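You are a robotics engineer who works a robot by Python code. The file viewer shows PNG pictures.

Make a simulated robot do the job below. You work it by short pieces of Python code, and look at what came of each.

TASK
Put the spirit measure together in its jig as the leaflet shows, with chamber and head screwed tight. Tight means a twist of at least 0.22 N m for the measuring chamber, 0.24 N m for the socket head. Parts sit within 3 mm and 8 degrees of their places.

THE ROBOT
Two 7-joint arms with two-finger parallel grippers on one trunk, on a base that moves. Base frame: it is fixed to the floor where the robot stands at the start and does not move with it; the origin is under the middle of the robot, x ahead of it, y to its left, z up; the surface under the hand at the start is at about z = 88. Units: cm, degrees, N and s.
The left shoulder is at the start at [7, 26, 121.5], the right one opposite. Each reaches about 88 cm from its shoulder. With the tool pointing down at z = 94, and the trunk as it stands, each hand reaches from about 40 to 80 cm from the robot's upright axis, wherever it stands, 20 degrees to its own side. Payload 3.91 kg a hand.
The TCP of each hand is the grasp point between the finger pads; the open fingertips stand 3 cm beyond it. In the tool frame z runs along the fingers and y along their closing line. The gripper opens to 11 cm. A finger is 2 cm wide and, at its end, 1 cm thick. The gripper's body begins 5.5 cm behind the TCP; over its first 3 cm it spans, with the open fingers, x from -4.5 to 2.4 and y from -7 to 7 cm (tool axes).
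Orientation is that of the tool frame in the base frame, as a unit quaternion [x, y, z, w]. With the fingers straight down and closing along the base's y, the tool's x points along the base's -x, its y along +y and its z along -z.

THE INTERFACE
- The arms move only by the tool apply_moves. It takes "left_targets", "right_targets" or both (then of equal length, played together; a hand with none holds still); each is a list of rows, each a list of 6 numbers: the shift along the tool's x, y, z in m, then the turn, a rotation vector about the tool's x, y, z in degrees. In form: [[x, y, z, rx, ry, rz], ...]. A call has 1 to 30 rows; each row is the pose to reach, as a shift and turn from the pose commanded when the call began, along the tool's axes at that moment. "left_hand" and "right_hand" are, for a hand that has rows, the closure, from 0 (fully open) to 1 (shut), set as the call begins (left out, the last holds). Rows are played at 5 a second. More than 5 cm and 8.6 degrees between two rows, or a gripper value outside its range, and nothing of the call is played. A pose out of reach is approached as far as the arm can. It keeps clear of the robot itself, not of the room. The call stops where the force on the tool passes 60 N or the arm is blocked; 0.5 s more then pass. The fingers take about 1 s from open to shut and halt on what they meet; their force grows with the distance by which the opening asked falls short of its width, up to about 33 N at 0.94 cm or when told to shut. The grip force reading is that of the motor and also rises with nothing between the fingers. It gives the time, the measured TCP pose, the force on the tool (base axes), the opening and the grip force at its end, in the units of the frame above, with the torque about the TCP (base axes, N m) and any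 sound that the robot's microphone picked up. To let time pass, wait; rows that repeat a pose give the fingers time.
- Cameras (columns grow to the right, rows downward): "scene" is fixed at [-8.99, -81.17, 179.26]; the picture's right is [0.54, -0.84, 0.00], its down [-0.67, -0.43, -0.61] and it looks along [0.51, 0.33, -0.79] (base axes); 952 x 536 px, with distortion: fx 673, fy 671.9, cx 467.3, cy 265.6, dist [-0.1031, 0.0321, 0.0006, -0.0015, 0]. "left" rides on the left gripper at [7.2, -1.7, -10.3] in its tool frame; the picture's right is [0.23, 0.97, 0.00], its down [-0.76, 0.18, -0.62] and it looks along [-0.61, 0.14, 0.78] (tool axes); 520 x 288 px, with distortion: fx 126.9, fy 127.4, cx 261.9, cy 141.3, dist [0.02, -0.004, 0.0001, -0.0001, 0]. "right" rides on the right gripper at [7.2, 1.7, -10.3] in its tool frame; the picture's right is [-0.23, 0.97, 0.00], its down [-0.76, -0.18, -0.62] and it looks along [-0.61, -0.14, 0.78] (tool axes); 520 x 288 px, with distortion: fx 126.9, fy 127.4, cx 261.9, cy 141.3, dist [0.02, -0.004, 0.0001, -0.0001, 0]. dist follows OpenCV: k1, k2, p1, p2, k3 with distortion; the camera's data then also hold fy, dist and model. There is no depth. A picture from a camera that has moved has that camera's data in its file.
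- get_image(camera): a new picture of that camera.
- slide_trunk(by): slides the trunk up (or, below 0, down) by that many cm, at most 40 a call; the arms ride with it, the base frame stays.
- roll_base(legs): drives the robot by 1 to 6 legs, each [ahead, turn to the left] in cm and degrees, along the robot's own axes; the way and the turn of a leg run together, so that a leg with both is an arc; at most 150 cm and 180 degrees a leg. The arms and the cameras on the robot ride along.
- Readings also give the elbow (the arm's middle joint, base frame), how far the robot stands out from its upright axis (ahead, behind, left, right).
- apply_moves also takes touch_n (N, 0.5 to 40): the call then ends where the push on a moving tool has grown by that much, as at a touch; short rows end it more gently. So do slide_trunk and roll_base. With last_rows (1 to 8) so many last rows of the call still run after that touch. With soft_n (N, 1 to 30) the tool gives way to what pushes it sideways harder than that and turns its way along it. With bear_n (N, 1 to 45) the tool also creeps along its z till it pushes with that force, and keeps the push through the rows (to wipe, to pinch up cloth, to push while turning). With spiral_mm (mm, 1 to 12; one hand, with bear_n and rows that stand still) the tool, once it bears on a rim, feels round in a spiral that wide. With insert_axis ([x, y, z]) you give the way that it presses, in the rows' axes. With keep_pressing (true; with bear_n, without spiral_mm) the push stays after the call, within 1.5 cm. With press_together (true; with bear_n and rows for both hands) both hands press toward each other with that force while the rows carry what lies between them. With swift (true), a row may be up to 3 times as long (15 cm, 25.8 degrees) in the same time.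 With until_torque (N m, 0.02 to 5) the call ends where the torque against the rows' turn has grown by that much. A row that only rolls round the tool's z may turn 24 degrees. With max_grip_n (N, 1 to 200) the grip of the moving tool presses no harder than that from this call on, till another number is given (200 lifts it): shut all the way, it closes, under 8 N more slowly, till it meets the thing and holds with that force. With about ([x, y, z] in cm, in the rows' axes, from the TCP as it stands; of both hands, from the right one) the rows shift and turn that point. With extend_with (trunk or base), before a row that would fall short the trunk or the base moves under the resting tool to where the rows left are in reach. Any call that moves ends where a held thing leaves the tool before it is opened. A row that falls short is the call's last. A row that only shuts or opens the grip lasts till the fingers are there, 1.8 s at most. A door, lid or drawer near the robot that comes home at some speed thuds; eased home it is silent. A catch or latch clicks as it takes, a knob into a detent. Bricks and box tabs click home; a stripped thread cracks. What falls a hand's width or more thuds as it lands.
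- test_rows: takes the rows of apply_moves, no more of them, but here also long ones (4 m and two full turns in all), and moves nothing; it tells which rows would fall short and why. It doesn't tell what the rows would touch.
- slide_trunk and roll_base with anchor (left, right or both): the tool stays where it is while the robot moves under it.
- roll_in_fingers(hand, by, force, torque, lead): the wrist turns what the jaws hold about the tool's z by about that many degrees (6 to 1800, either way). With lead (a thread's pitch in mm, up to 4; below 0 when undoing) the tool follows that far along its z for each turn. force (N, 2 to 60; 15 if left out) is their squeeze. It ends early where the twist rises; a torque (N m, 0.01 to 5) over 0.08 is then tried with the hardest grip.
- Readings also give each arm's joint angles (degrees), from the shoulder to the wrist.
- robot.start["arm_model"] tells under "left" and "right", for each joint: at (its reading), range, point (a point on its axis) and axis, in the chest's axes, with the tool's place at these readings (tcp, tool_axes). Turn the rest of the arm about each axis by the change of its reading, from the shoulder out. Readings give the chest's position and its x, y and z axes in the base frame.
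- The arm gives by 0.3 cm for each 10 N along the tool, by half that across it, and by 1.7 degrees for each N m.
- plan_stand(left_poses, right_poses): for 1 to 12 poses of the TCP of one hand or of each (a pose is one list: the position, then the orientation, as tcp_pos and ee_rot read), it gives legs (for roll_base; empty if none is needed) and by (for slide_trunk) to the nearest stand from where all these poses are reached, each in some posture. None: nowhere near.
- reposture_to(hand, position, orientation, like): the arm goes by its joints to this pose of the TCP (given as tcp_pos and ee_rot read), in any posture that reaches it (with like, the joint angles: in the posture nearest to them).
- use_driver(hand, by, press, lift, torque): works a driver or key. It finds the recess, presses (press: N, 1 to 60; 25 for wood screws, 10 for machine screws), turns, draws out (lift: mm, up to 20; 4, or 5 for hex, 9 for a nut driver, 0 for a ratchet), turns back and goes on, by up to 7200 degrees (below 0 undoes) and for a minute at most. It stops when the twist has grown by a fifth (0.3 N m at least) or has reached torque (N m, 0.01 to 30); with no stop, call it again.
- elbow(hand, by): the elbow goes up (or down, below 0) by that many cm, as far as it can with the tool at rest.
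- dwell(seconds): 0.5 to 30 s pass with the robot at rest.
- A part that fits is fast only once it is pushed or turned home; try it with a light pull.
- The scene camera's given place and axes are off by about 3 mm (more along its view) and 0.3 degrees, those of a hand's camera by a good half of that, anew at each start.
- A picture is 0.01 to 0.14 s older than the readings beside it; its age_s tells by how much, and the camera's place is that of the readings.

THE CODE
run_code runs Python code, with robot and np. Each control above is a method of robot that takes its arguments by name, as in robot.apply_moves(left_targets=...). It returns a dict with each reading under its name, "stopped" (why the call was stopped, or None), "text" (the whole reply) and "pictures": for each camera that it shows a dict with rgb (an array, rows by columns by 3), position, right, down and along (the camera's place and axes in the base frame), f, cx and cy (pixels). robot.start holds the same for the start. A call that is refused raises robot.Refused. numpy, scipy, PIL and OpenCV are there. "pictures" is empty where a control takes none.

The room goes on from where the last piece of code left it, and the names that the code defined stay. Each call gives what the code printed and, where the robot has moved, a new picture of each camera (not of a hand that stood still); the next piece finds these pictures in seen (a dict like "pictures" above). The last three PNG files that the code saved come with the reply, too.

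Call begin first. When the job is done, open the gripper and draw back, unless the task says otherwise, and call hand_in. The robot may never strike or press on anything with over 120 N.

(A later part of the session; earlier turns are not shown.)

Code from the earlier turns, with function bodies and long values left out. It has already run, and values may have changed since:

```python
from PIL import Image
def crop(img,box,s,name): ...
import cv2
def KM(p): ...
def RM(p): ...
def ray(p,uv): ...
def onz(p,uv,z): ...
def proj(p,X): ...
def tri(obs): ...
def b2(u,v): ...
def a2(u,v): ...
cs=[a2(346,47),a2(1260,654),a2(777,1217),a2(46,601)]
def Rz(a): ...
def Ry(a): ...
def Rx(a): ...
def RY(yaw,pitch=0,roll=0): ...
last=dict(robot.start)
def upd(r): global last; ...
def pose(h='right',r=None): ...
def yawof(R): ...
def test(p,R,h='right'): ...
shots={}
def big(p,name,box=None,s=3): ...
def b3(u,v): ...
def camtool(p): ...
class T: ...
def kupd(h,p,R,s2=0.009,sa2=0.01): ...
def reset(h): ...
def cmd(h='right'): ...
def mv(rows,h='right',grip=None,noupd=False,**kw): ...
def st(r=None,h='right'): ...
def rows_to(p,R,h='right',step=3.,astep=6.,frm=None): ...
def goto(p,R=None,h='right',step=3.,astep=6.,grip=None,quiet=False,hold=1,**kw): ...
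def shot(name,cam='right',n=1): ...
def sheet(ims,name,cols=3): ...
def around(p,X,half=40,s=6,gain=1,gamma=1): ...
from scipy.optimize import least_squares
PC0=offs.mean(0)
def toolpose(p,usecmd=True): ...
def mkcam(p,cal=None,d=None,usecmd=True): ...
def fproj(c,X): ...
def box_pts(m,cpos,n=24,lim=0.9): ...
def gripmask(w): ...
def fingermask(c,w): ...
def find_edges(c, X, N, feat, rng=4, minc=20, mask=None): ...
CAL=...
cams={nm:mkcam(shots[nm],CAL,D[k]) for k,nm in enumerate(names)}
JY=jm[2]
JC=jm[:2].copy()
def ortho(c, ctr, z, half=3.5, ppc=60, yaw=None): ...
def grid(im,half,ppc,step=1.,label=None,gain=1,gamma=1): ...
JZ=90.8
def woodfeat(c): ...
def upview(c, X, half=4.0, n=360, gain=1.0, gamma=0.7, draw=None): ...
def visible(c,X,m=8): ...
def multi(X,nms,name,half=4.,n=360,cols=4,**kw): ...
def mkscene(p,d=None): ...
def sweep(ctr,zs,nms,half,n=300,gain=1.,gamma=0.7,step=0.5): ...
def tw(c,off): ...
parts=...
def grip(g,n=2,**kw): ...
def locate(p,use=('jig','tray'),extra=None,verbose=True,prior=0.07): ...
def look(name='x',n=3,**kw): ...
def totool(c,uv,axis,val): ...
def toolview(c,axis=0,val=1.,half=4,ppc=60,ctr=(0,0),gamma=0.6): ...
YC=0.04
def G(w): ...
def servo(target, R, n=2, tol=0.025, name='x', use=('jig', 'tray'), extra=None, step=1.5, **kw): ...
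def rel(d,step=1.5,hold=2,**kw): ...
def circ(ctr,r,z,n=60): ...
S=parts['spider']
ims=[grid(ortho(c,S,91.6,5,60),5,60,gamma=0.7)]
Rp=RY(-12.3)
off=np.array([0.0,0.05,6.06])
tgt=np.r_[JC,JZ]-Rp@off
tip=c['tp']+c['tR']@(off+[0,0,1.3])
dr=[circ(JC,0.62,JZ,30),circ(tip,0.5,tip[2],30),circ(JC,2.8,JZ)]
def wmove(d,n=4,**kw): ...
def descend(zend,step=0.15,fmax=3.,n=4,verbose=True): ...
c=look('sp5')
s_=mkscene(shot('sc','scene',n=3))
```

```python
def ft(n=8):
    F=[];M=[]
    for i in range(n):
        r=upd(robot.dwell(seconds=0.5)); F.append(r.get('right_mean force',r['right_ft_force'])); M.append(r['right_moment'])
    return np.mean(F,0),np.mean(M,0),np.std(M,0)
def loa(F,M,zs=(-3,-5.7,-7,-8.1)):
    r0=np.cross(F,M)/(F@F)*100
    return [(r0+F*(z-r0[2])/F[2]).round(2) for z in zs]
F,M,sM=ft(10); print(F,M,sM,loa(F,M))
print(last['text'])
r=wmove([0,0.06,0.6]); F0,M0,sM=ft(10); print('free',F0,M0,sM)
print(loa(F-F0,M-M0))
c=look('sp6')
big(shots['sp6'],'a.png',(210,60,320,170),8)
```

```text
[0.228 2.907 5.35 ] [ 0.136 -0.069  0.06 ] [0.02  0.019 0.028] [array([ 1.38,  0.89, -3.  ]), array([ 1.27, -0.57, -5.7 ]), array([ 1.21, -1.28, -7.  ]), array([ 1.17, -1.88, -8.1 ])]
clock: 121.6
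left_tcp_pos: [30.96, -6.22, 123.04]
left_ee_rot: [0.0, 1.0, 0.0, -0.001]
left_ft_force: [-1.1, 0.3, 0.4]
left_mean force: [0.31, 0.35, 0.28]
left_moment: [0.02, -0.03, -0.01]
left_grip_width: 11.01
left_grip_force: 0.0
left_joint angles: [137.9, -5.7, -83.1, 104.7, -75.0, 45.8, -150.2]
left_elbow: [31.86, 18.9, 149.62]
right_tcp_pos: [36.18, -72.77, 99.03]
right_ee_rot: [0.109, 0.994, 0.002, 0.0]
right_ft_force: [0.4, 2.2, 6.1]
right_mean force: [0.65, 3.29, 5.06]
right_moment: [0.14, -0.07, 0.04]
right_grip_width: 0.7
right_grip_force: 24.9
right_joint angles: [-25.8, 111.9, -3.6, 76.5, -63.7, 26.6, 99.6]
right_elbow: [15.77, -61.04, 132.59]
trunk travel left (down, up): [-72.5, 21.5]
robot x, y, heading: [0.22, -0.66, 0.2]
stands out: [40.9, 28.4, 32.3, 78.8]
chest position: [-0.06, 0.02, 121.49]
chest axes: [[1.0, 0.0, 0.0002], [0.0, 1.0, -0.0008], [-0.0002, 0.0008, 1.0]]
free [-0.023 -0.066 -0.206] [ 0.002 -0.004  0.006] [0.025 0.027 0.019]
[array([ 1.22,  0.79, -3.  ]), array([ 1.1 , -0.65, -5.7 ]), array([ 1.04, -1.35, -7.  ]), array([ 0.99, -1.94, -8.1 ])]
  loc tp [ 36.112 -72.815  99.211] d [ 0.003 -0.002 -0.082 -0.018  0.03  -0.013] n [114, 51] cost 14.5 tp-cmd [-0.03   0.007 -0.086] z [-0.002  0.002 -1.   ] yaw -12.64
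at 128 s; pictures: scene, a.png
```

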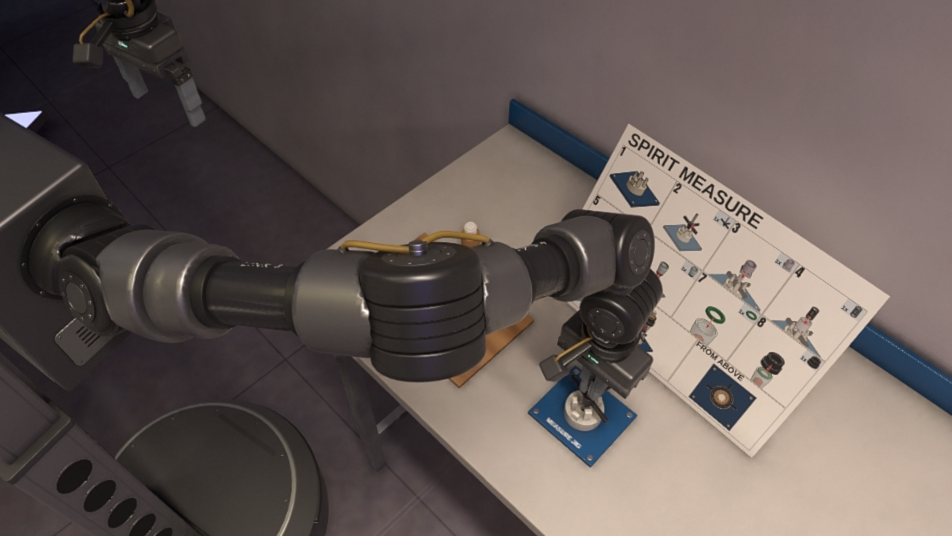

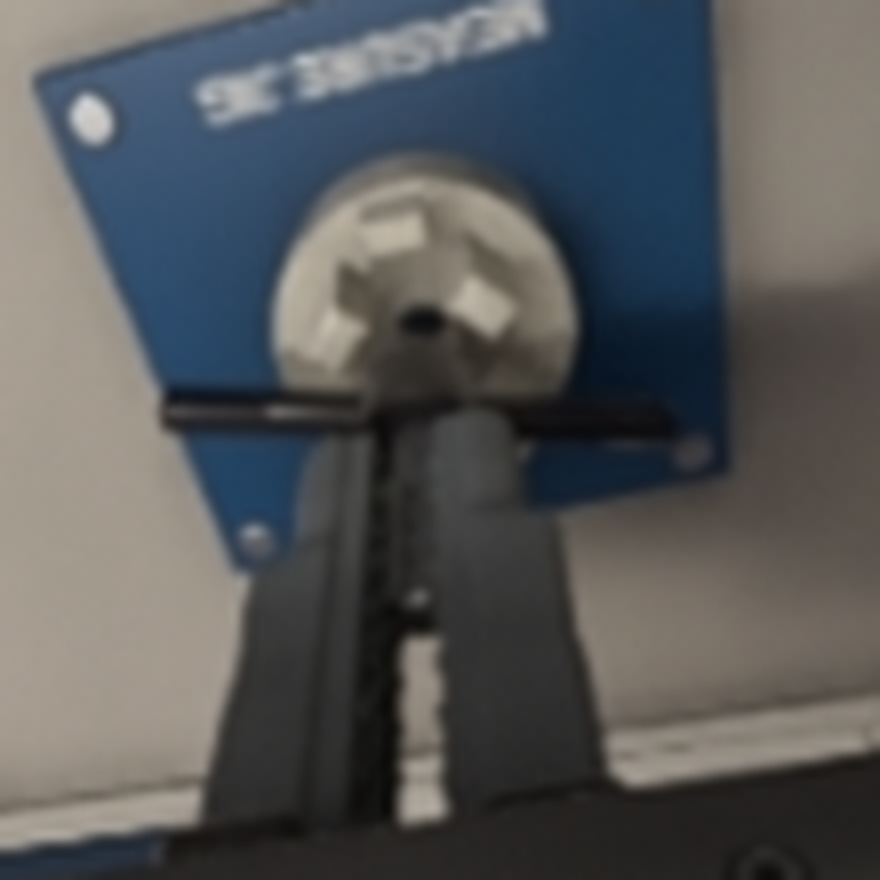

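```python
r=wmove([0,0,0.5]); c=look('sp7')
def spiderview(c):
    z=c['tp'][2]-5.0
    return grid(ortho(c,JC,z,5,70),5,70,gamma=0.6,label='z %.2f'%z)
sheet([spiderview(cams[k]) for k in ['sp4','sp7']],'a.png',2)
```

```text
loc tp [ 36.121 -72.883  99.631] d [-0.005 -0.047 -0.085 -0.064  0.042 -0.023] n [112, 50] cost 13.8 tp-cmd [-0.021 -0.062 -0.165] z [-0.002  0.004 -1.   ] yaw -12.62
at 129 s; pictures: scene, right, a.png
```

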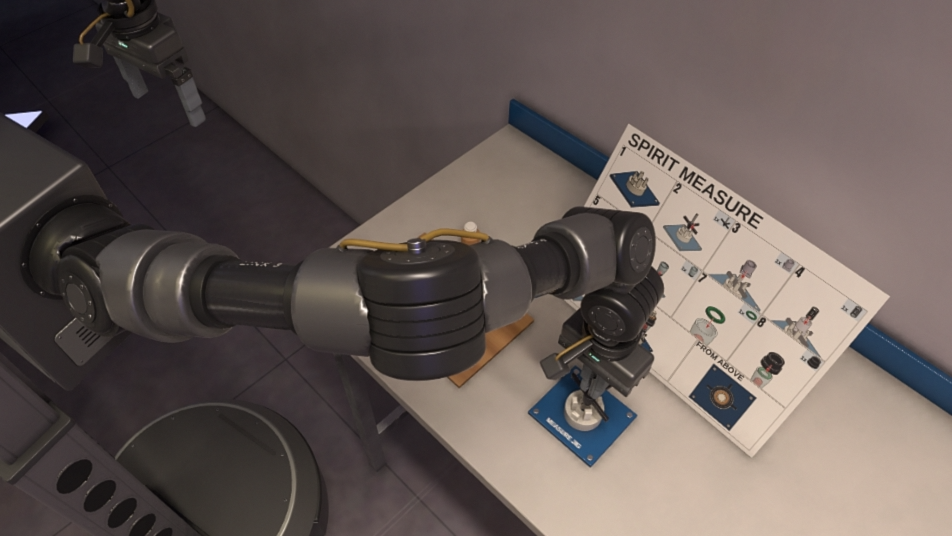

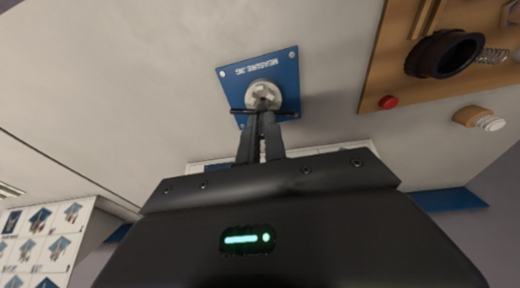

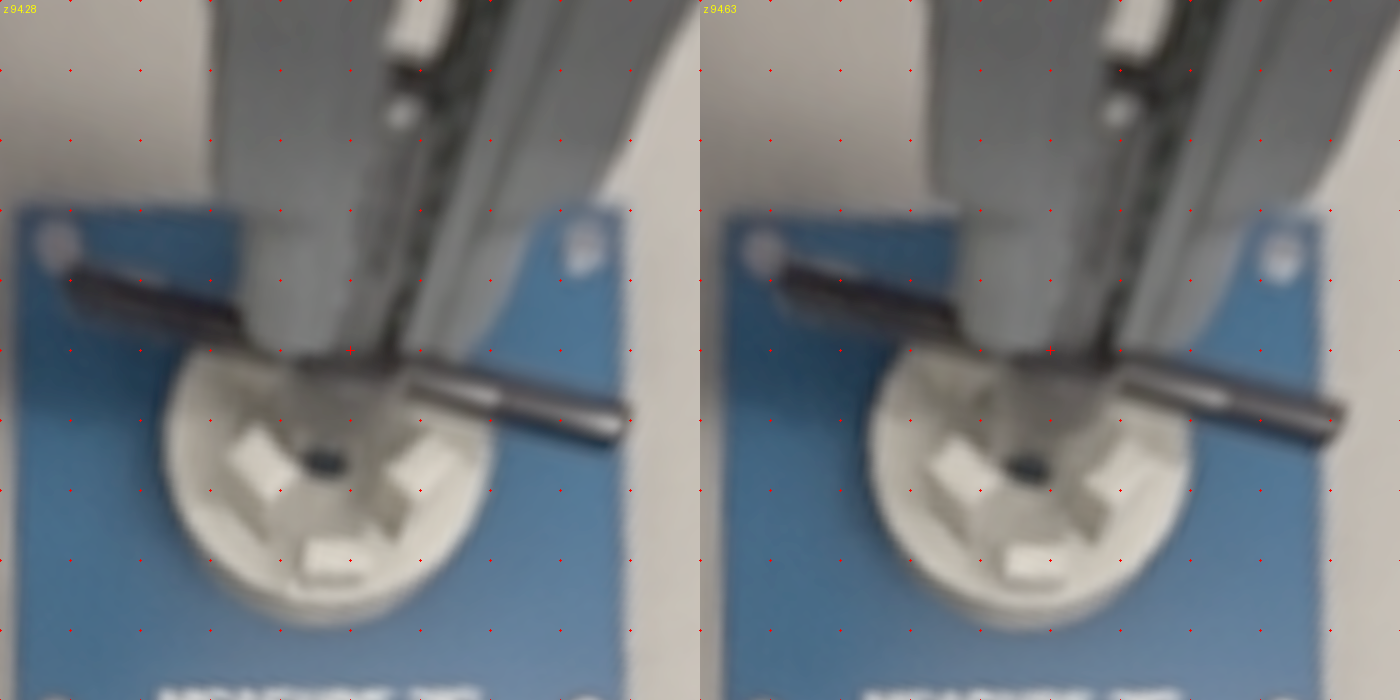

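```python
Rp=RY(-12.6+13.8)
tgt=np.r_[JC,JZ]-Rp@off
r=goto(cmd()[0],Rz(13.8)@cmd()[1],astep=2,hold=2,noupd=True)
c=servo(tgt+[0,0,2.7],Rp,n=1,name='sp8',tol=0.04)
print('tip err',c['tp']+c['tR']@(off+[0,0,1.6])-np.r_[JC,JZ])
s_=mkscene(shot('sc','scene',n=3))
sheet([spiderview(c),grid(ortho(s_,JC,c['tp'][2]-5,5,70),5,70,gamma=0.7)],'a.png',2)
```

```text
t=130.7 p=[ 36.12 -72.75  99.74] cmd=[ 36.14 -72.82  99.8 ] yaw=1.4 z=[-0.002  0.004 -1.   ] F=[0.3, -0.2, -0.1] mF=[0.02, 0.25, 0.01] M=[0.04, -0.02, 0.02] w=0.7 gf=25.0 j7=87.1 stop=None
  loc tp [ 36.118 -72.787  99.684] d [-0.007 -0.012 -0.084 -0.095  0.012 -0.001] n [117, 73] cost 14.8 tp-cmd [-0.024  0.034 -0.113] z [-0.001  0.002 -1.   ] yaw 1.30
  loc tp [ 36.212 -72.706  99.611] d [ 0.025  0.03  -0.033 -0.061  0.018  0.021] n [118, 74] cost 14.7 tp-cmd [ 0.046  0.072 -0.061] z [-0.001  0.002 -1.   ] yaw 1.30
  servo err [-0.07  -0.038 -0.051] [-0.096 -0.038 -0.099]
tip err [0.065 0.051 1.151]
at 132 s; pictures: scene, right, a.png
```

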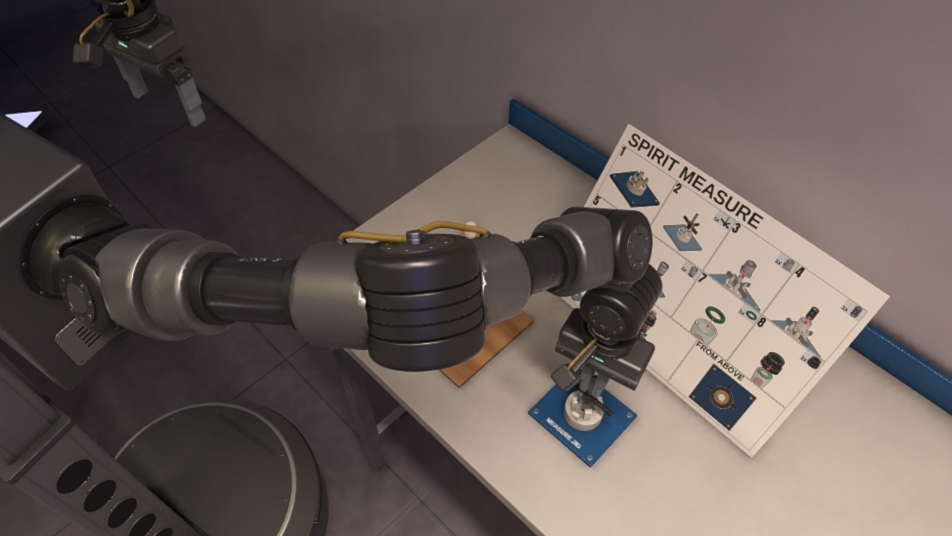

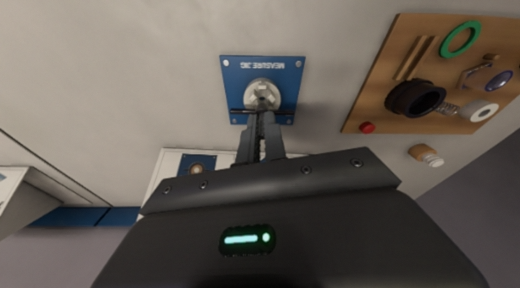

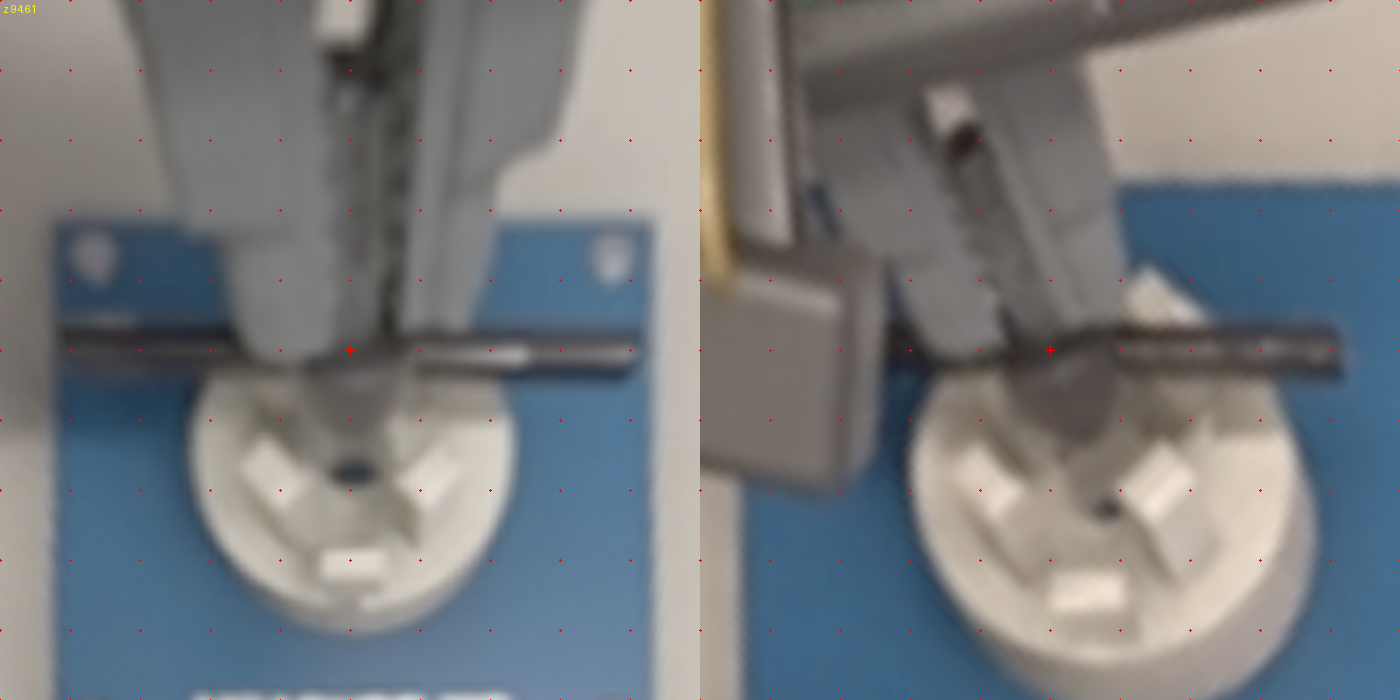

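```python
r=wmove([-0.03,-0.03,-0.3])
ok=descend(96.6,0.2,2.5)
c=look('sp5'); print('hub err',c['tp']+c['tR']@off-np.r_[JC,JZ])
s_=mkscene(shot('sc','scene',n=3))
sheet([spiderview(c),upview(s_,np.r_[JC,92.5],5,700)],'a.png',2)
```

```text
cmd z 99.17 [36.21, -72.76, 99.23] [ 0.1  -0.29 -0.22] [0.0, 0.04, -0.03] 0.7 
   cmd z 98.97 [36.07, -72.72, 98.98] [-0.1   0.11 -0.19] [0.02, -0.02, 0.02] 0.7 
   cmd z 98.77 [36.16, -72.87, 98.65] [-0.01 -0.07 -0.42] [0.01, 0.0, -0.02] 0.7 
   cmd z 98.57 [36.09, -72.77, 98.53] [-0.41  0.47  0.28] [0.02, -0.02, -0.02] 0.7 
   cmd z 98.37 [36.12, -72.75, 98.23] [ 0.03 -0.03  0.06] [0.01, 0.01, -0.02] 0.7 
   cmd z 98.17 [36.03, -72.69, 98.01] [ 0.24  0.06 -0.06] [0.02, 0.01, 0.0] 0.7 
   cmd z 97.97 [36.1, -72.72, 97.76] [ 0.05  0.25 -0.33] [0.01, 0.03, 0.02] 0.7 
   cmd z 97.77 [36.09, -72.74, 97.69] [-0.1   0.24  0.32] [0.03, 0.0, -0.01] 0.7 
   cmd z 97.57 [36.18, -72.63, 97.55] [ 0.59  0.14 -0.33] [0.02, -0.04, 0.02] 0.7 
   cmd z 97.37 [36.14, -72.84, 97.28] [ 0.5   0.28 -0.39] [-0.01, -0.01, -0.02] 0.7 
   cmd z 97.17 [36.15, -72.79, 97.02] [ 0.2   0.62 -0.11] [0.06, -0.01, -0.01] 0.7 
   cmd z 96.97 [36.12, -72.67, 96.92] [ 0.15  0.18 -0.43] [-0.01, 0.0, 0.0] 0.7 
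   cmd z 96.77 [36.1, -72.8, 96.74] [-0.21 -0.02  0.67] [-0.01, 0.01, -0.03] 0.7 
   cmd z 96.60 [36.08, -72.75, 96.74] [ 0.19 -1.11  3.96] [-0.08, -0.05, -0.02] 0.7 
  loc tp [ 36.1   -72.708  96.74 ] d [-0.026  0.049  0.02  -0.038  0.049  0.038] n [116, 61] cost 15.0 tp-cmd [-0.036  0.1    0.14 ] z [ 0.001 -0.001 -1.   ] yaw 1.32
hub err [-0.038  0.028 -0.12 ]
at 145 s; pictures: scene, right, a.png
```

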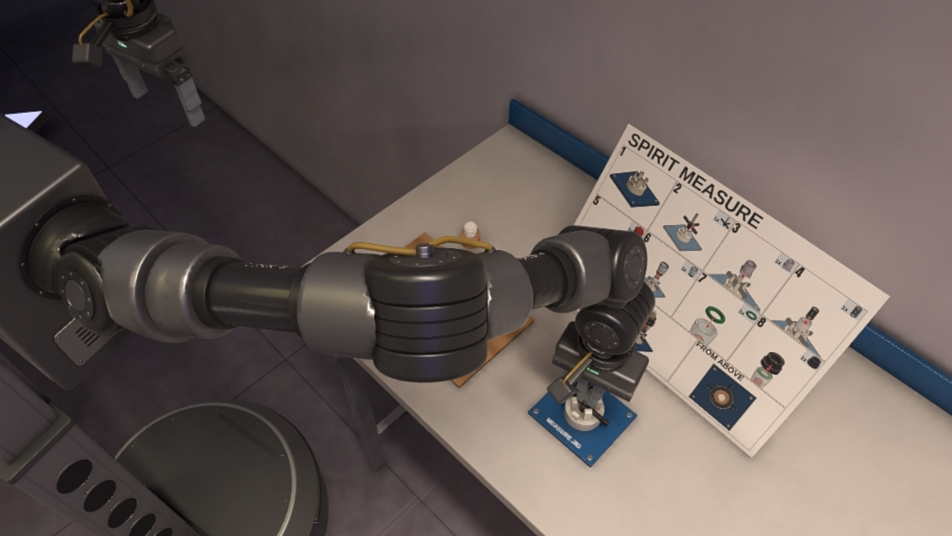

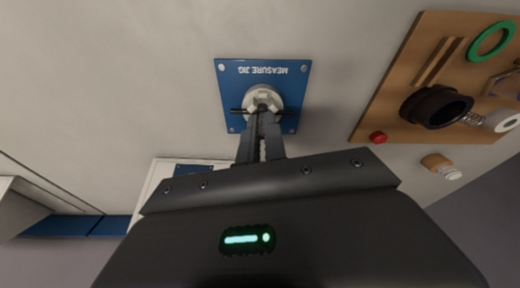

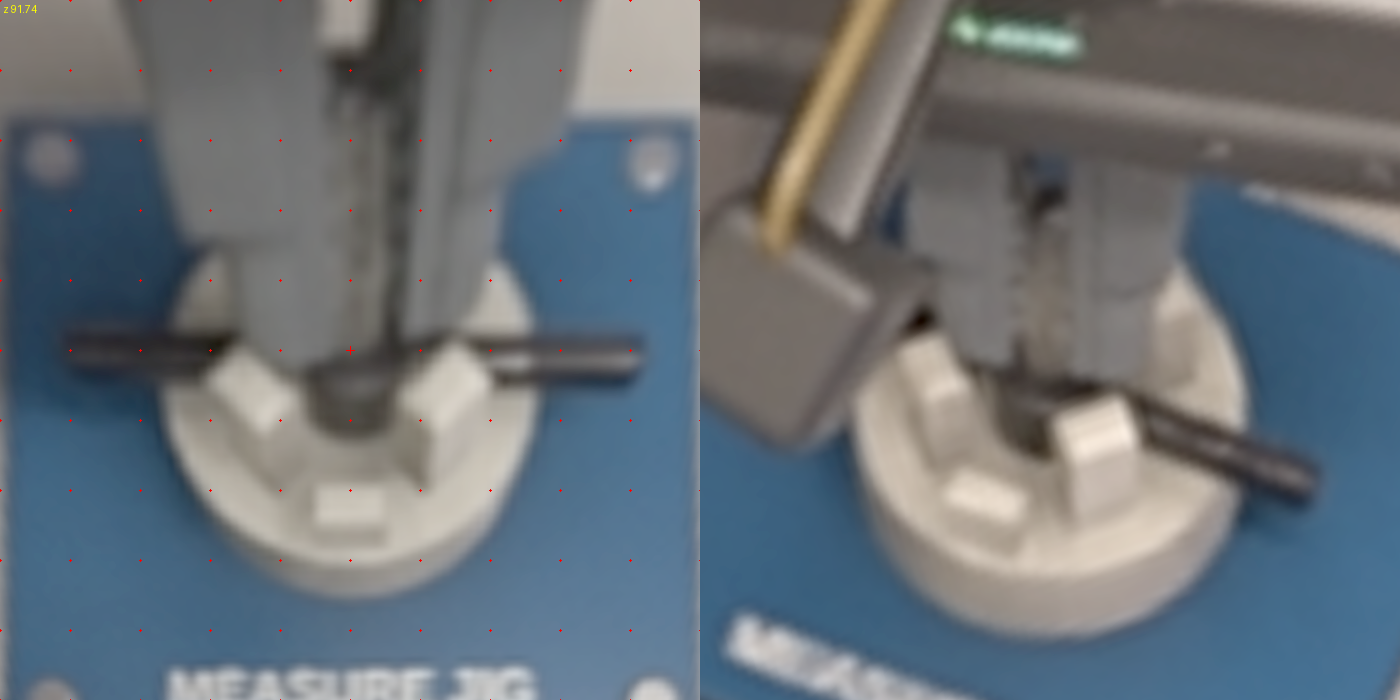

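```python
r=wmove([0,0,0.1])
r=grip(G(3.0),6,noupd=True); st()
r=rel([0,0,5.5],step=1.5)
c1=look('a1')
r=goto(np.r_[JC,102.5],RY(77),astep=8,hold=2,grip=G(7)); c2=look('a2')
r=goto(np.r_[JC+[0,-1],103],RY(77,25),astep=8,hold=2); c3=look('a3')
s_=mkscene(shot('sc','scene',n=3))
dr=[circ(JC,0.4,96.9,30),circ(JC,0.8,92.1,40)]
sheet([upview(c,np.r_[JC,93.5],5,600,draw=dr) for c in [c1,c2,c3]]+[grid(ortho(c,JC,96.9,1.5,200),1.5,200,step=.5,gamma=0.7) for c in [c1,c2,c3]],'a.png',3)
```

```text
t=147.7 p=[ 36.04 -72.71  96.65] cmd=[ 36.14 -72.81  96.7 ] yaw=1.3 z=[ 0.002  0.    -1.   ] F=[-1.3, -0.8, 0.4] mF=[0.29, -0.11, 0.69] M=[0.01, 0.03, 0.04] w=3.01 gf=0.0 j7=88.3 stop=None
t=149.2 p=[ 36.03 -72.73 101.97] cmd=[ 36.14 -72.81 102.2 ] yaw=1.3 z=[ 0.002  0.    -1.   ] F=[0.9, 0.1, 0.9] mF=[0.11, -0.7, 0.05] M=[0.02, -0.01, 0.03] w=3.01 gf=0.0 j7=86.2 stop=None
  loc tp [ 36.025 -72.762 102.019] d [-0.029  0.039 -0.096 -0.017  0.004 -0.01 ] n [115, 67] cost 13.8 tp-cmd [-0.111  0.046 -0.181] z [ 0.001 -0.001 -1.   ] yaw 1.32
t=151.6 p=[ 36.14 -72.73 102.5 ] cmd=[ 36.14 -72.71 102.5 ] yaw=76.9 z=[-0.005  0.003 -1.   ] F=[-1.2, -0.6, -0.7] mF=[-0.25, -0.28, -0.02] M=[0.0, -0.03, 0.02] w=6.99 gf=0.1 j7=20.5 stop=None
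  loc tp [ 36.136 -72.639 102.317] d [ 0.031  0.028 -0.154 -0.013  0.002 -0.022] n [145, 15] cost 19.1 tp-cmd [-0.004  0.071 -0.183] z [-0.005  0.005 -1.   ] yaw 76.85
t=153.3 p=[ 36.14 -73.63 102.85] cmd=[ 36.14 -73.67 102.95] yaw=76.9 z=[ 0.094  0.409 -0.908] F=[1.1, -0.1, 0.2] mF=[0.09, -0.21, 0.12] M=[0.01, -0.02, 0.0] w=6.99 gf=0.0 j7=11.9 stop=None
  loc tp [ 36.017 -73.665 102.924] d [-0.069  0.016 -0.002 -0.021  0.032  0.001] n [129, 28] cost 8.3 tp-cmd [-0.124  0.008 -0.027] z [ 0.095  0.41  -0.907] yaw 76.99
at 153 s; pictures: scene, right, a.png
```

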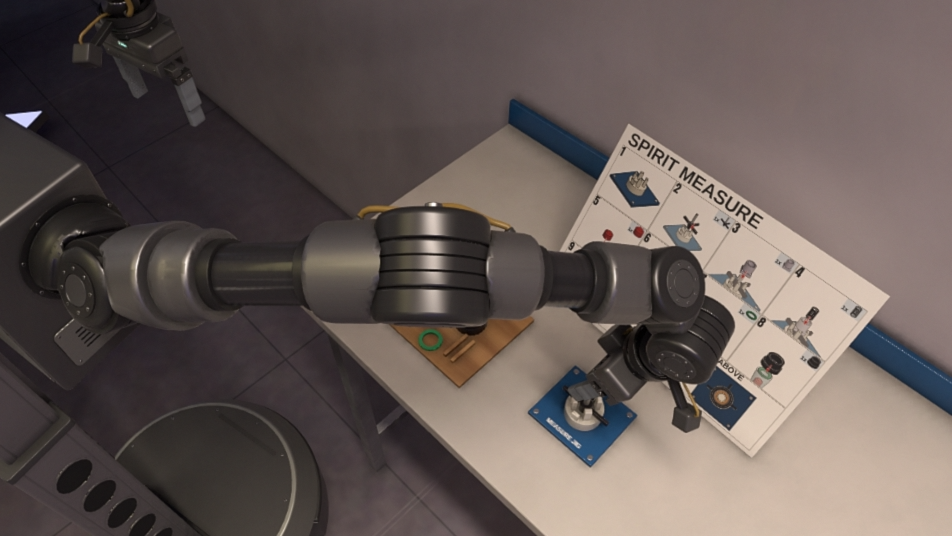

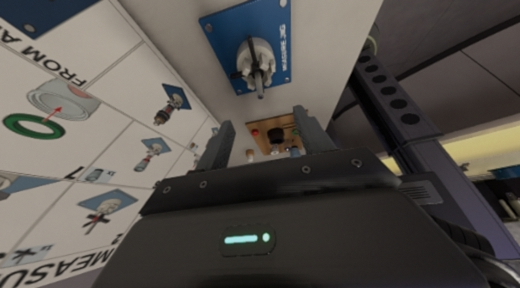

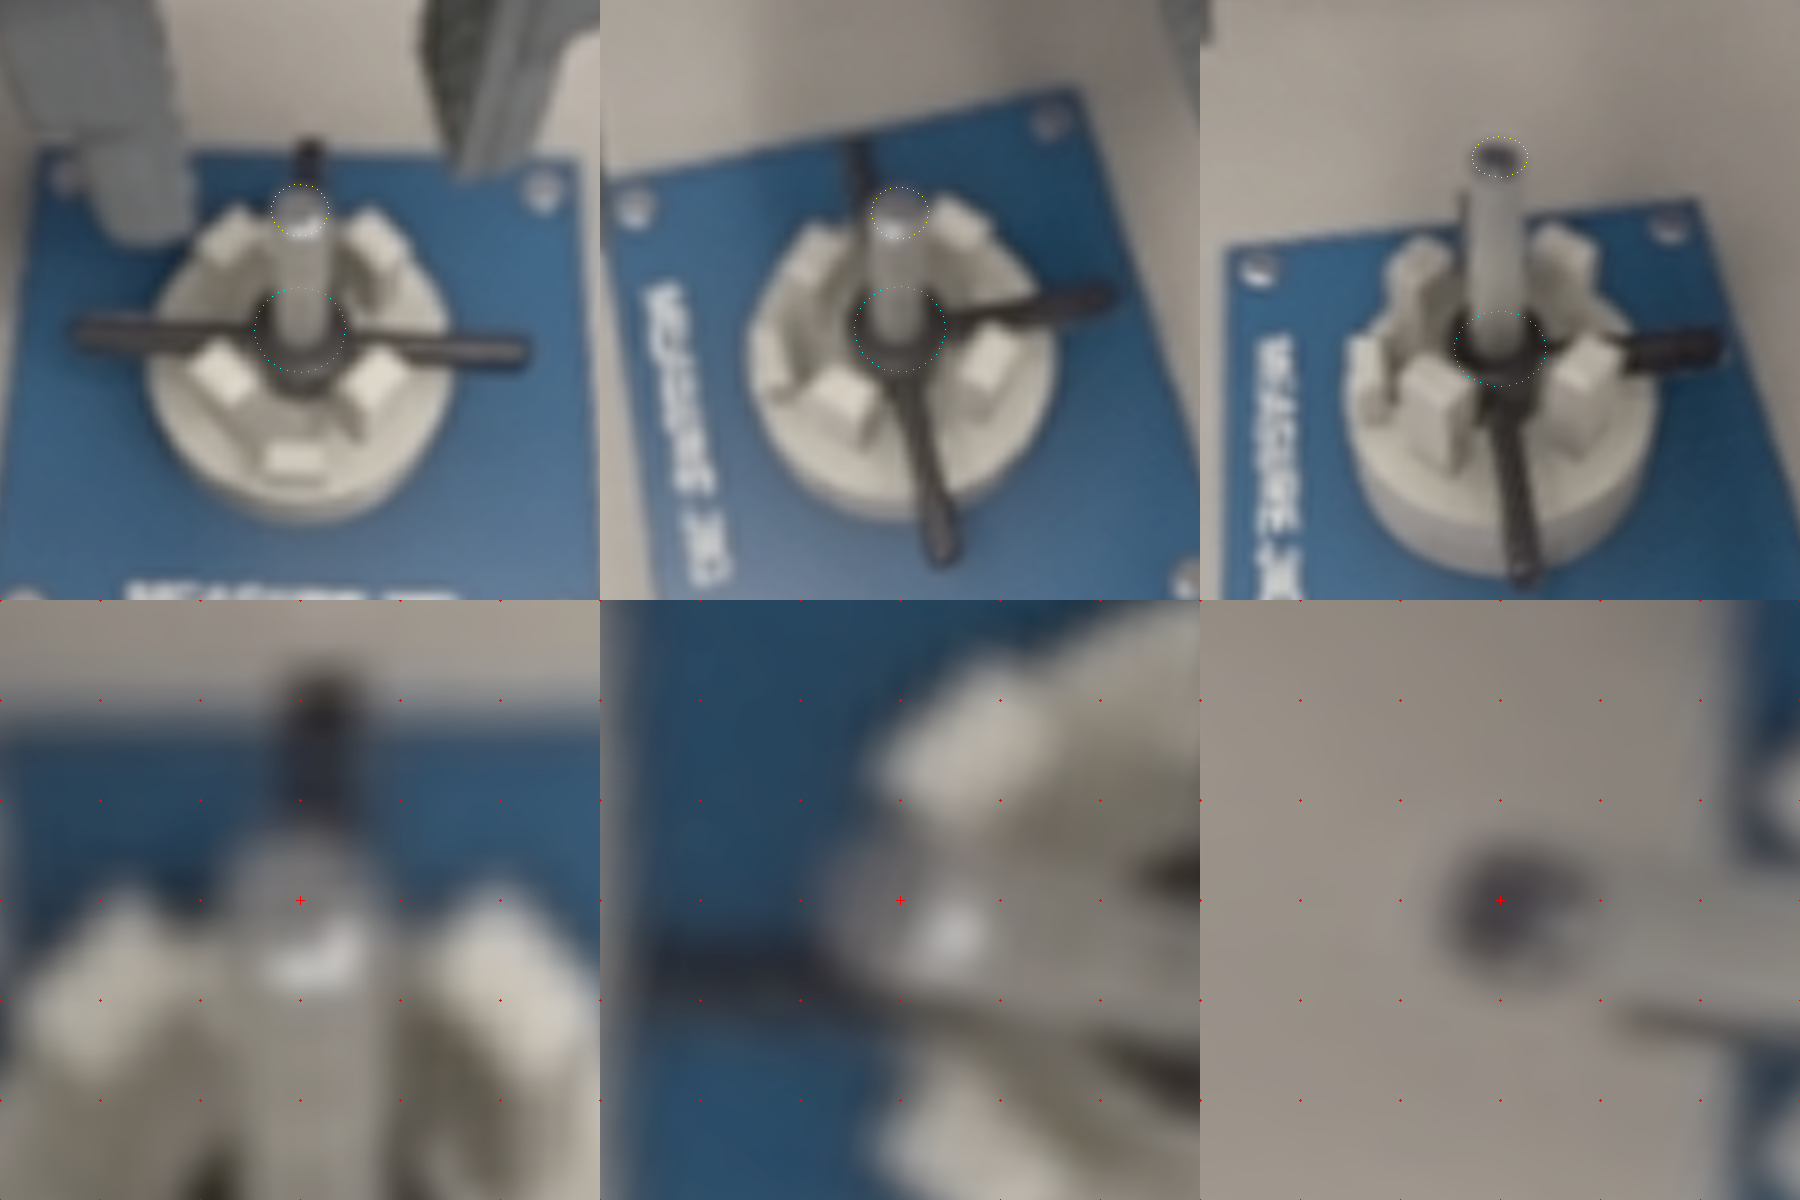

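```python
sc=cams['S0']
def lres(x):
    o=np.r_[x[:2],x[2]]; ey=Rz(x[3])@[0,-1,0]; eu=Rz(x[3])@[np.cos(np.radians(x[4])),0,np.sin(np.radians(x[4]))]
    C=np.array([o+eu*x[6],o+eu*x[6]+ey*x[5],o+ey*x[5],o])
    return np.r_[(fproj(sc,C)-np.array(cs)).ravel(),(x[2]-88.4)*3]
s=least_squares(lres,[53.8,-56,88.3,-14,60,42,30]); LF=s.x; print(LF,s.fun)
Lo=LF[:3]; Ley=Rz(LF[3])@[0,-1,0]; Leu=Rz(LF[3])@[np.cos(np.radians(LF[4])),0,np.sin(np.radians(LF[4]))]; Ln=np.cross(Ley,Leu); print(Ln)
def Lpt(u,v): # u,v in the 1500x1100 rectified picture
    return Lo+Ley*(np.asarray(u)[...,None]/1500*LF[5])+Leu*((1100-np.asarray(v)[...,None])/1100*LF[6])
def leafview(c,box,s=1.5):
    U,V=np.meshgrid(np.arange(box[0],box[2],1/s),np.arange(box[1],box[3],1/s))
    uv=fproj(c,Lpt(U,V)).astype(np.float32)
    im=cv2.remap(c['rgb'],uv[...,0],uv[...,1],cv2.INTER_CUBIC)
    return Image.fromarray(np.clip(255*(im/255.)**0.7*1.15,0,255).astype(np.uint8))
for nm,(u,v) in dict(p3=(930,280),p5=(210,600),p7=(930,600),p8=(1290,600),fin=(660,920)).items(): print(nm,Lpt(u,v))
r=goto([36,-74,106],RY(60),astep=8,grip=G(9),quiet=True)
# tool leaning toward the leaflet, fingertips 5 cm off its face
def leafpose(u,v,pit=35,gap=5.):
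    R=RY(LF[3],pit); X=Lpt(u,v)
    # picture direction about 15 deg off the tool axis toward the fingers
    d=R@np.array([-0.25,-0.1,0.96]); d/=np.linalg.norm(d)
    for L in np.arange(8,30,0.25):
        tp=X-d*L-R@(PC0+CAL[:3])
        pts=np.array([[a,b,3] for a in(-1,1) for b in (-7,7)]+[[-4.5,b,-5.5] for b in (-7,7)])
        if ((tp+pts@R.T-Lo)@Ln).min()>gap: return tp,R,L
for uv in [(1100,300),(1100,620),(500,650)]:
    tp,R,L=leafpose(*uv); print(tp,L,test(tp,R)['text'])
```

```text
[ 54.326 -56.135  88.4   -15.666  59.988  42.123  30.028] [-0.058  0.092  0.079 -0.051 -0.076  0.022  0.049 -0.061 -0.   ]
[-0.834  0.234  0.5  ]
p3 [ 58.055 -84.304 107.783]
p5 [ 59.307 -63.657 100.219]
p7 [ 53.848 -83.125 100.219]
p8 [ 51.118 -92.858 100.219]
fin [ 51.688 -74.644  92.655]
[ 52.623 -87.243 116.65 ] 21.0 every row is in reach
[ 48.416 -86.064 109.086] 21.0 every row is in reach
[ 52.572 -69.73  108.377] 21.0 every row is in reach
at 155 s; pictures: scene, right
```

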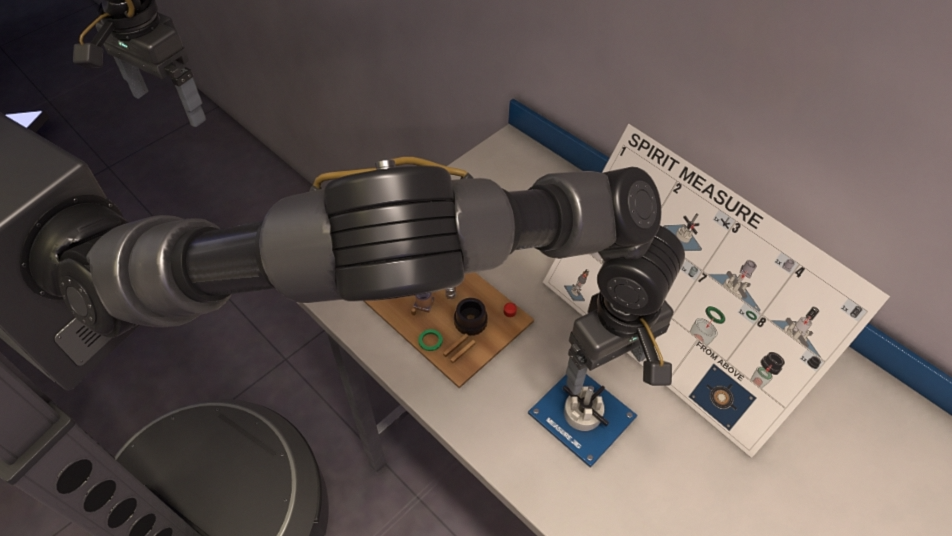

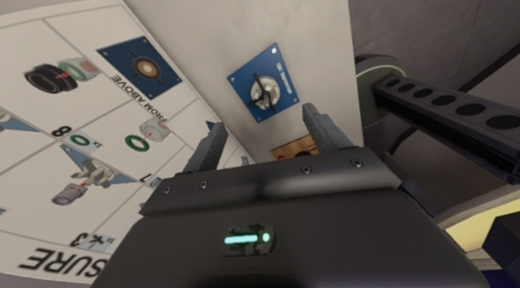

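```python
def clear(tp,R):
    pts=np.array([[a,b,3] for a in(-1,1) for b in (-2,2)]+[[a,b,-5.5] for a in (-4.5,2.4) for b in (-7.5,7.5)]+[[9.5,b,-10.3] for b in (-1,4)]+[[a,b,-19] for a in (-7,7) for b in (-7,7)])
    return ((tp+pts@R.T-Lo)@Ln).min()
ims=[]
r=grip(G(1.5),2)
for nm,tp,yaw in [('L1',[45.5,-77,106],65),('L2',[48,-58,101.5],65)]:
    R=RY(yaw); print(clear(np.array(tp),R))
    if clear(np.array(tp),R)<4.5: continue
    r=goto(tp,R,hold=2,touch_n=4); cams[nm]=mkcam(shot(nm,n=3))
leafview(cams['L1'],(750,110,1470,760),1.6).save('a.png')
leafview(cams['L2'],(20,430,760,1090),1.6).save('b.png')
```

```text
6.993853998738424
t=162.7 p=[ 45.43 -76.72 105.96] cmd=[ 45.48 -76.94 105.99] yaw=64.9 z=[-0.002 -0.001 -1.   ] F=[0.1, -0.1, 1.0] mF=[0.29, -0.28, 0.09] M=[-0.02, -0.01, 0.0] w=1.48 gf=0.0 j7=29.7 stop=None
7.101222101546036
t=171.2 p=[ 48.03 -58.04 101.29] cmd=[ 48.01 -58.01 101.44] yaw=64.8 z=[-0.002 -0.001 -1.   ] F=[-0.6, -0.4, -0.1] mF=[0.04, -0.21, -0.02] M=[0.02, 0.02, 0.0] w=1.48 gf=0.1 j7=54.6 stop=None
at 171 s; pictures: scene, right, a.png, b.png
```

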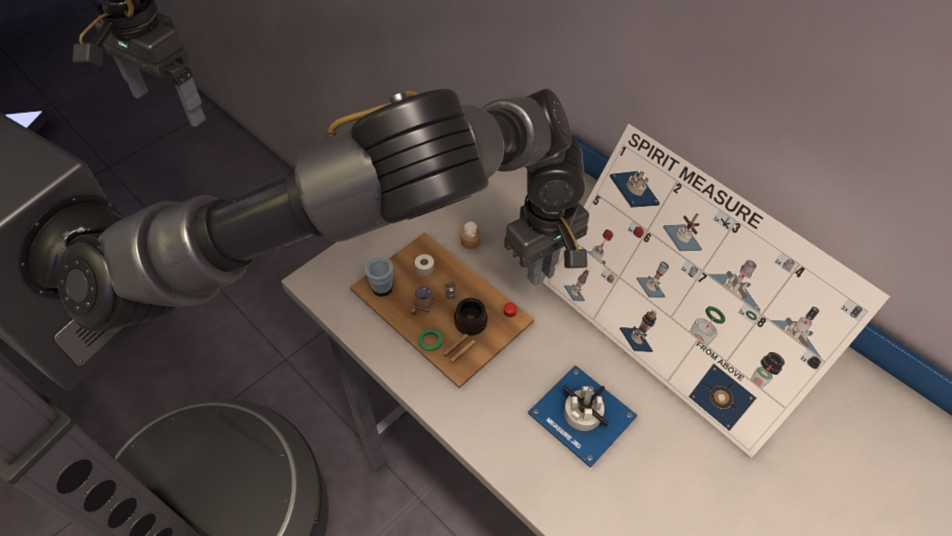

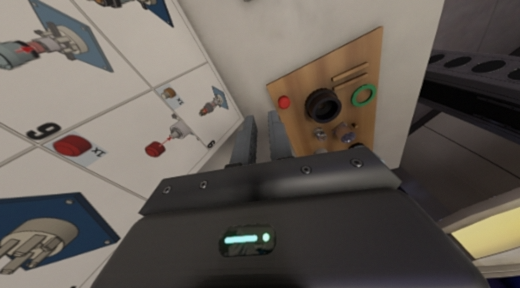

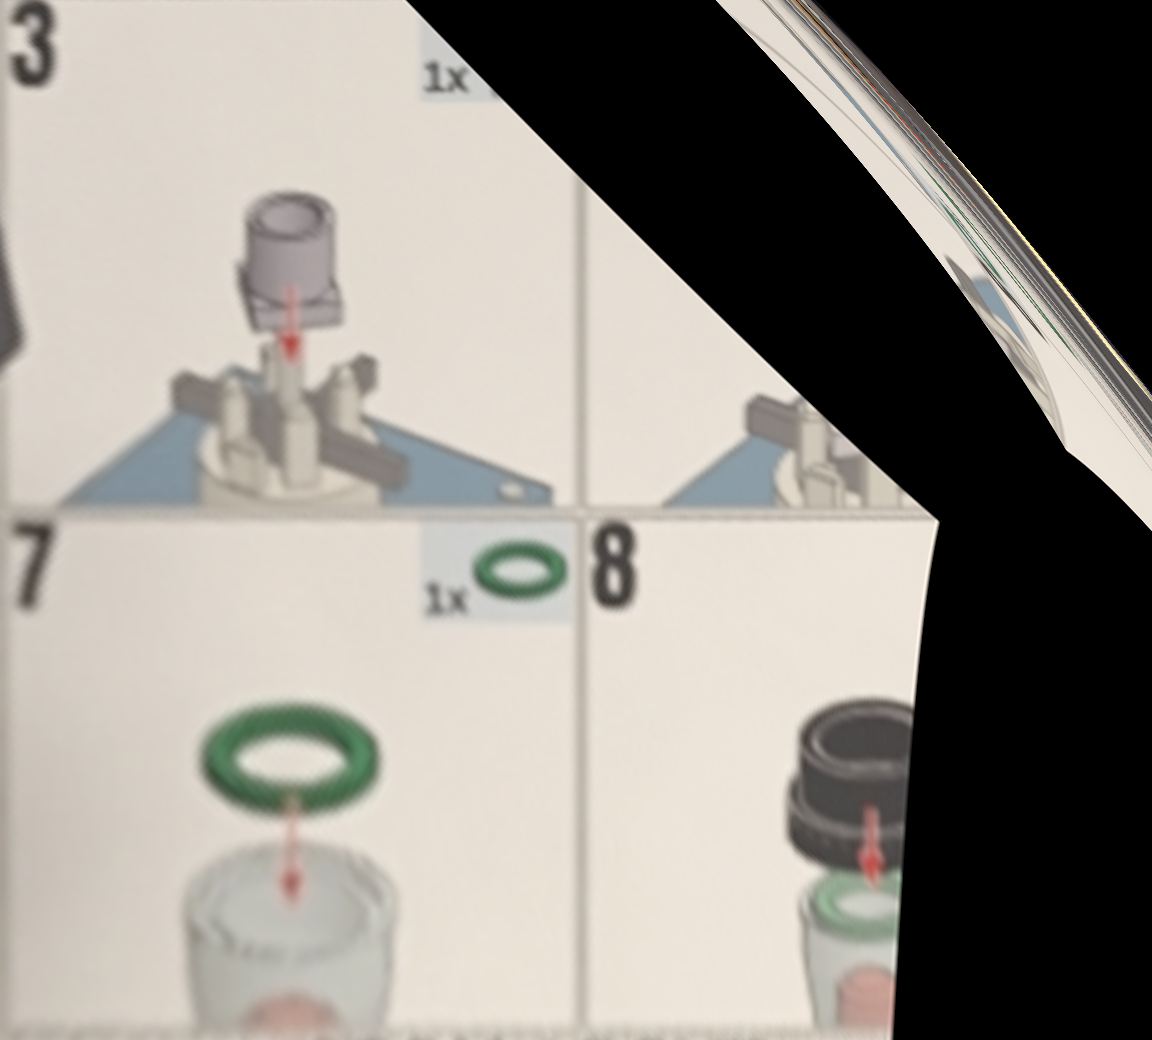

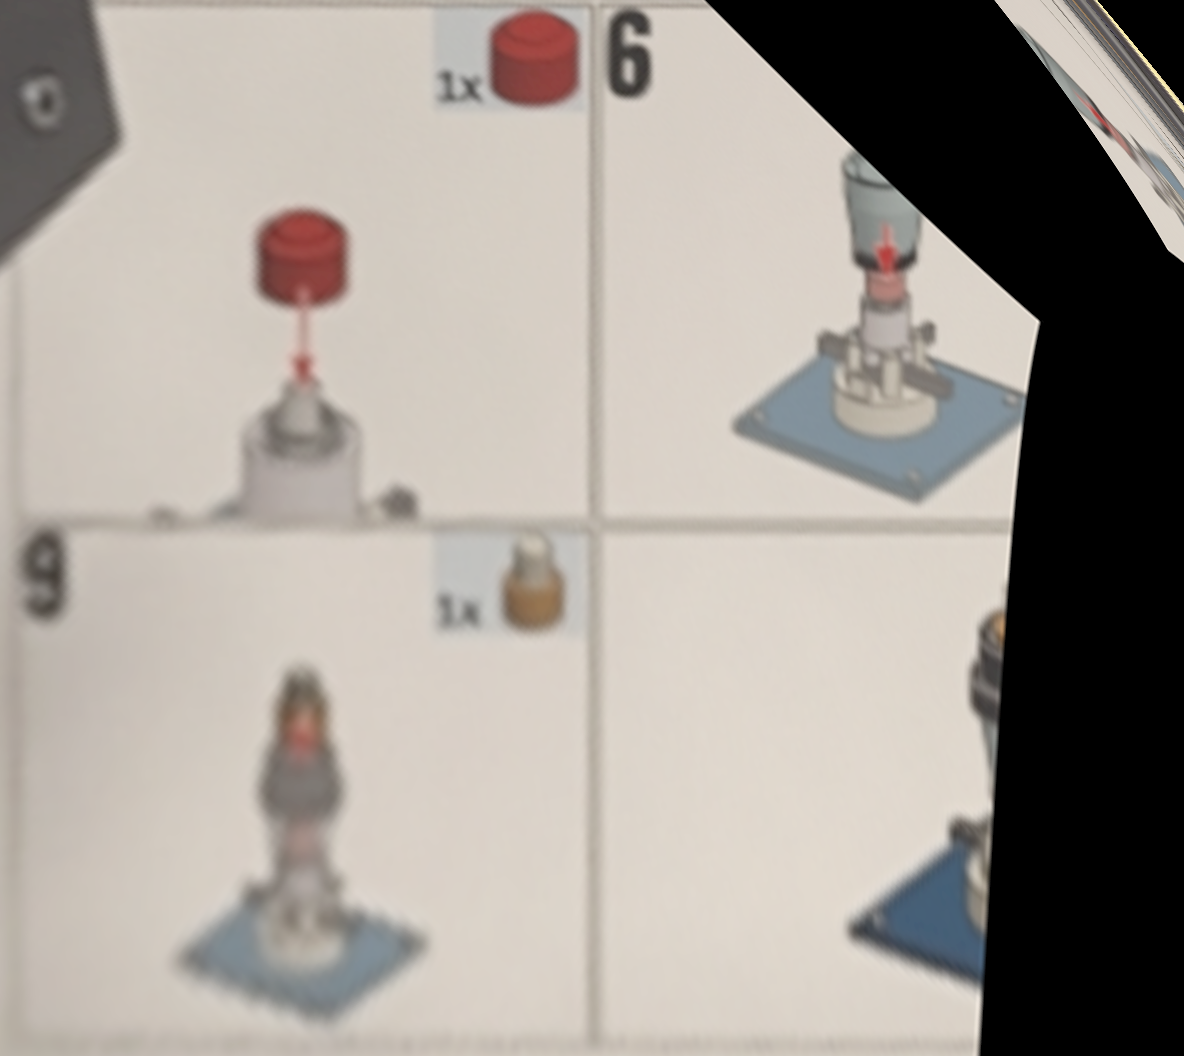

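```python
B=parts['body']
r=goto([44,-50,104],RY(30),astep=8,quiet=True,grip=G(4.4))
Rg=RY(0)
tgt=np.r_[B,93.2]-Rg@[0,YC,0]
print(test(tgt,Rg)['text'])
r=goto(tgt+[0,0,6],Rg,quiet=True)
r=goto(tgt+[0,0,2.2],Rg,hold=2,step=1.5)
c=servo(tgt+[0,0,2.2],Rg,n=1,name='b0',tol=0.05)
r=rel([0,0,-2.2],touch_n=4)
c=servo(tgt,Rg,n=1,name='b1',tol=0.04)
def sq(ctr,side,yaw,z,n=12):
    s=np.linspace(-1,1,n); P_=np.vstack([np.c_[s,0*s+1],np.c_[s,0*s-1],np.c_[0*s+1,s],np.c_[0*s-1,s]])*side/2
    return np.c_[P_,0*P_[:,0]]@Rz(yaw).T+np.r_[ctr[:2],z]
dr=[circ(B,1.3,91.8),circ(B,1.02,91.8),sq(B,2.6,JY-17+45,89.2)]
sheet([upview(c,np.r_[B,90.3],3.5,600,draw=dr),grid(ortho(c,B,91.8,2.5,120),2.5,120,step=.5,gamma=0.7),grid(ortho(cams['b0'],B,89.2,2.5,120),2.5,120,step=.5,gamma=0.7)],'a.png')
```

```text
every row is in reach
t=175.7 p=[ 39.6  -42.16  95.37] cmd=[ 39.64 -42.09  95.39] yaw=0.0 z=[ 0.004  0.002 -1.   ] F=[-0.3, 0.0, 0.3] mF=[0.46, -0.2, 0.03] M=[-0.01, 0.01, 0.01] w=4.4 gf=0.1 j7=149.3 stop=None
  loc tp [ 39.615 -42.085  95.397] d [-0.023  0.051  0.02  -0.19   0.027 -0.049] n [69, 92] cost 19.9 tp-cmd [-0.022  0.009  0.003] z [ 0.002 -0.001 -1.   ] yaw -0.08
  servo err [0.033 0.01  0.003] [0.08  0.111 0.085]
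t=177.1 p=[ 39.75 -42.13  93.31] cmd=[ 39.64 -42.09  93.19] yaw=0.0 z=[ 0.004  0.002 -1.   ] F=[0.2, -0.2, -0.9] mF=[0.05, -0.02, -0.21] M=[0.0, 0.02, -0.01] w=4.4 gf=0.0 j7=148.8 stop=None
  loc tp [ 39.712 -42.04   93.248] d [ 0.051  0.051  0.012 -0.211  0.02  -0.062] n [70, 87] cost 23.9 tp-cmd [0.074 0.054 0.054] z [ 0.002 -0.002 -1.   ] yaw -0.07
  loc tp [ 39.687 -42.04   93.261] d [ 0.063  0.068  0.041 -0.205  0.021 -0.07 ] n [70, 87] cost 26.3 tp-cmd [0.113 0.089 0.115] z [ 0.002 -0.002 -1.   ] yaw -0.08
  servo err [-0.039 -0.035 -0.061] [0.114 0.107 0.084]
at 178 s; pictures: scene, right, a.png
```

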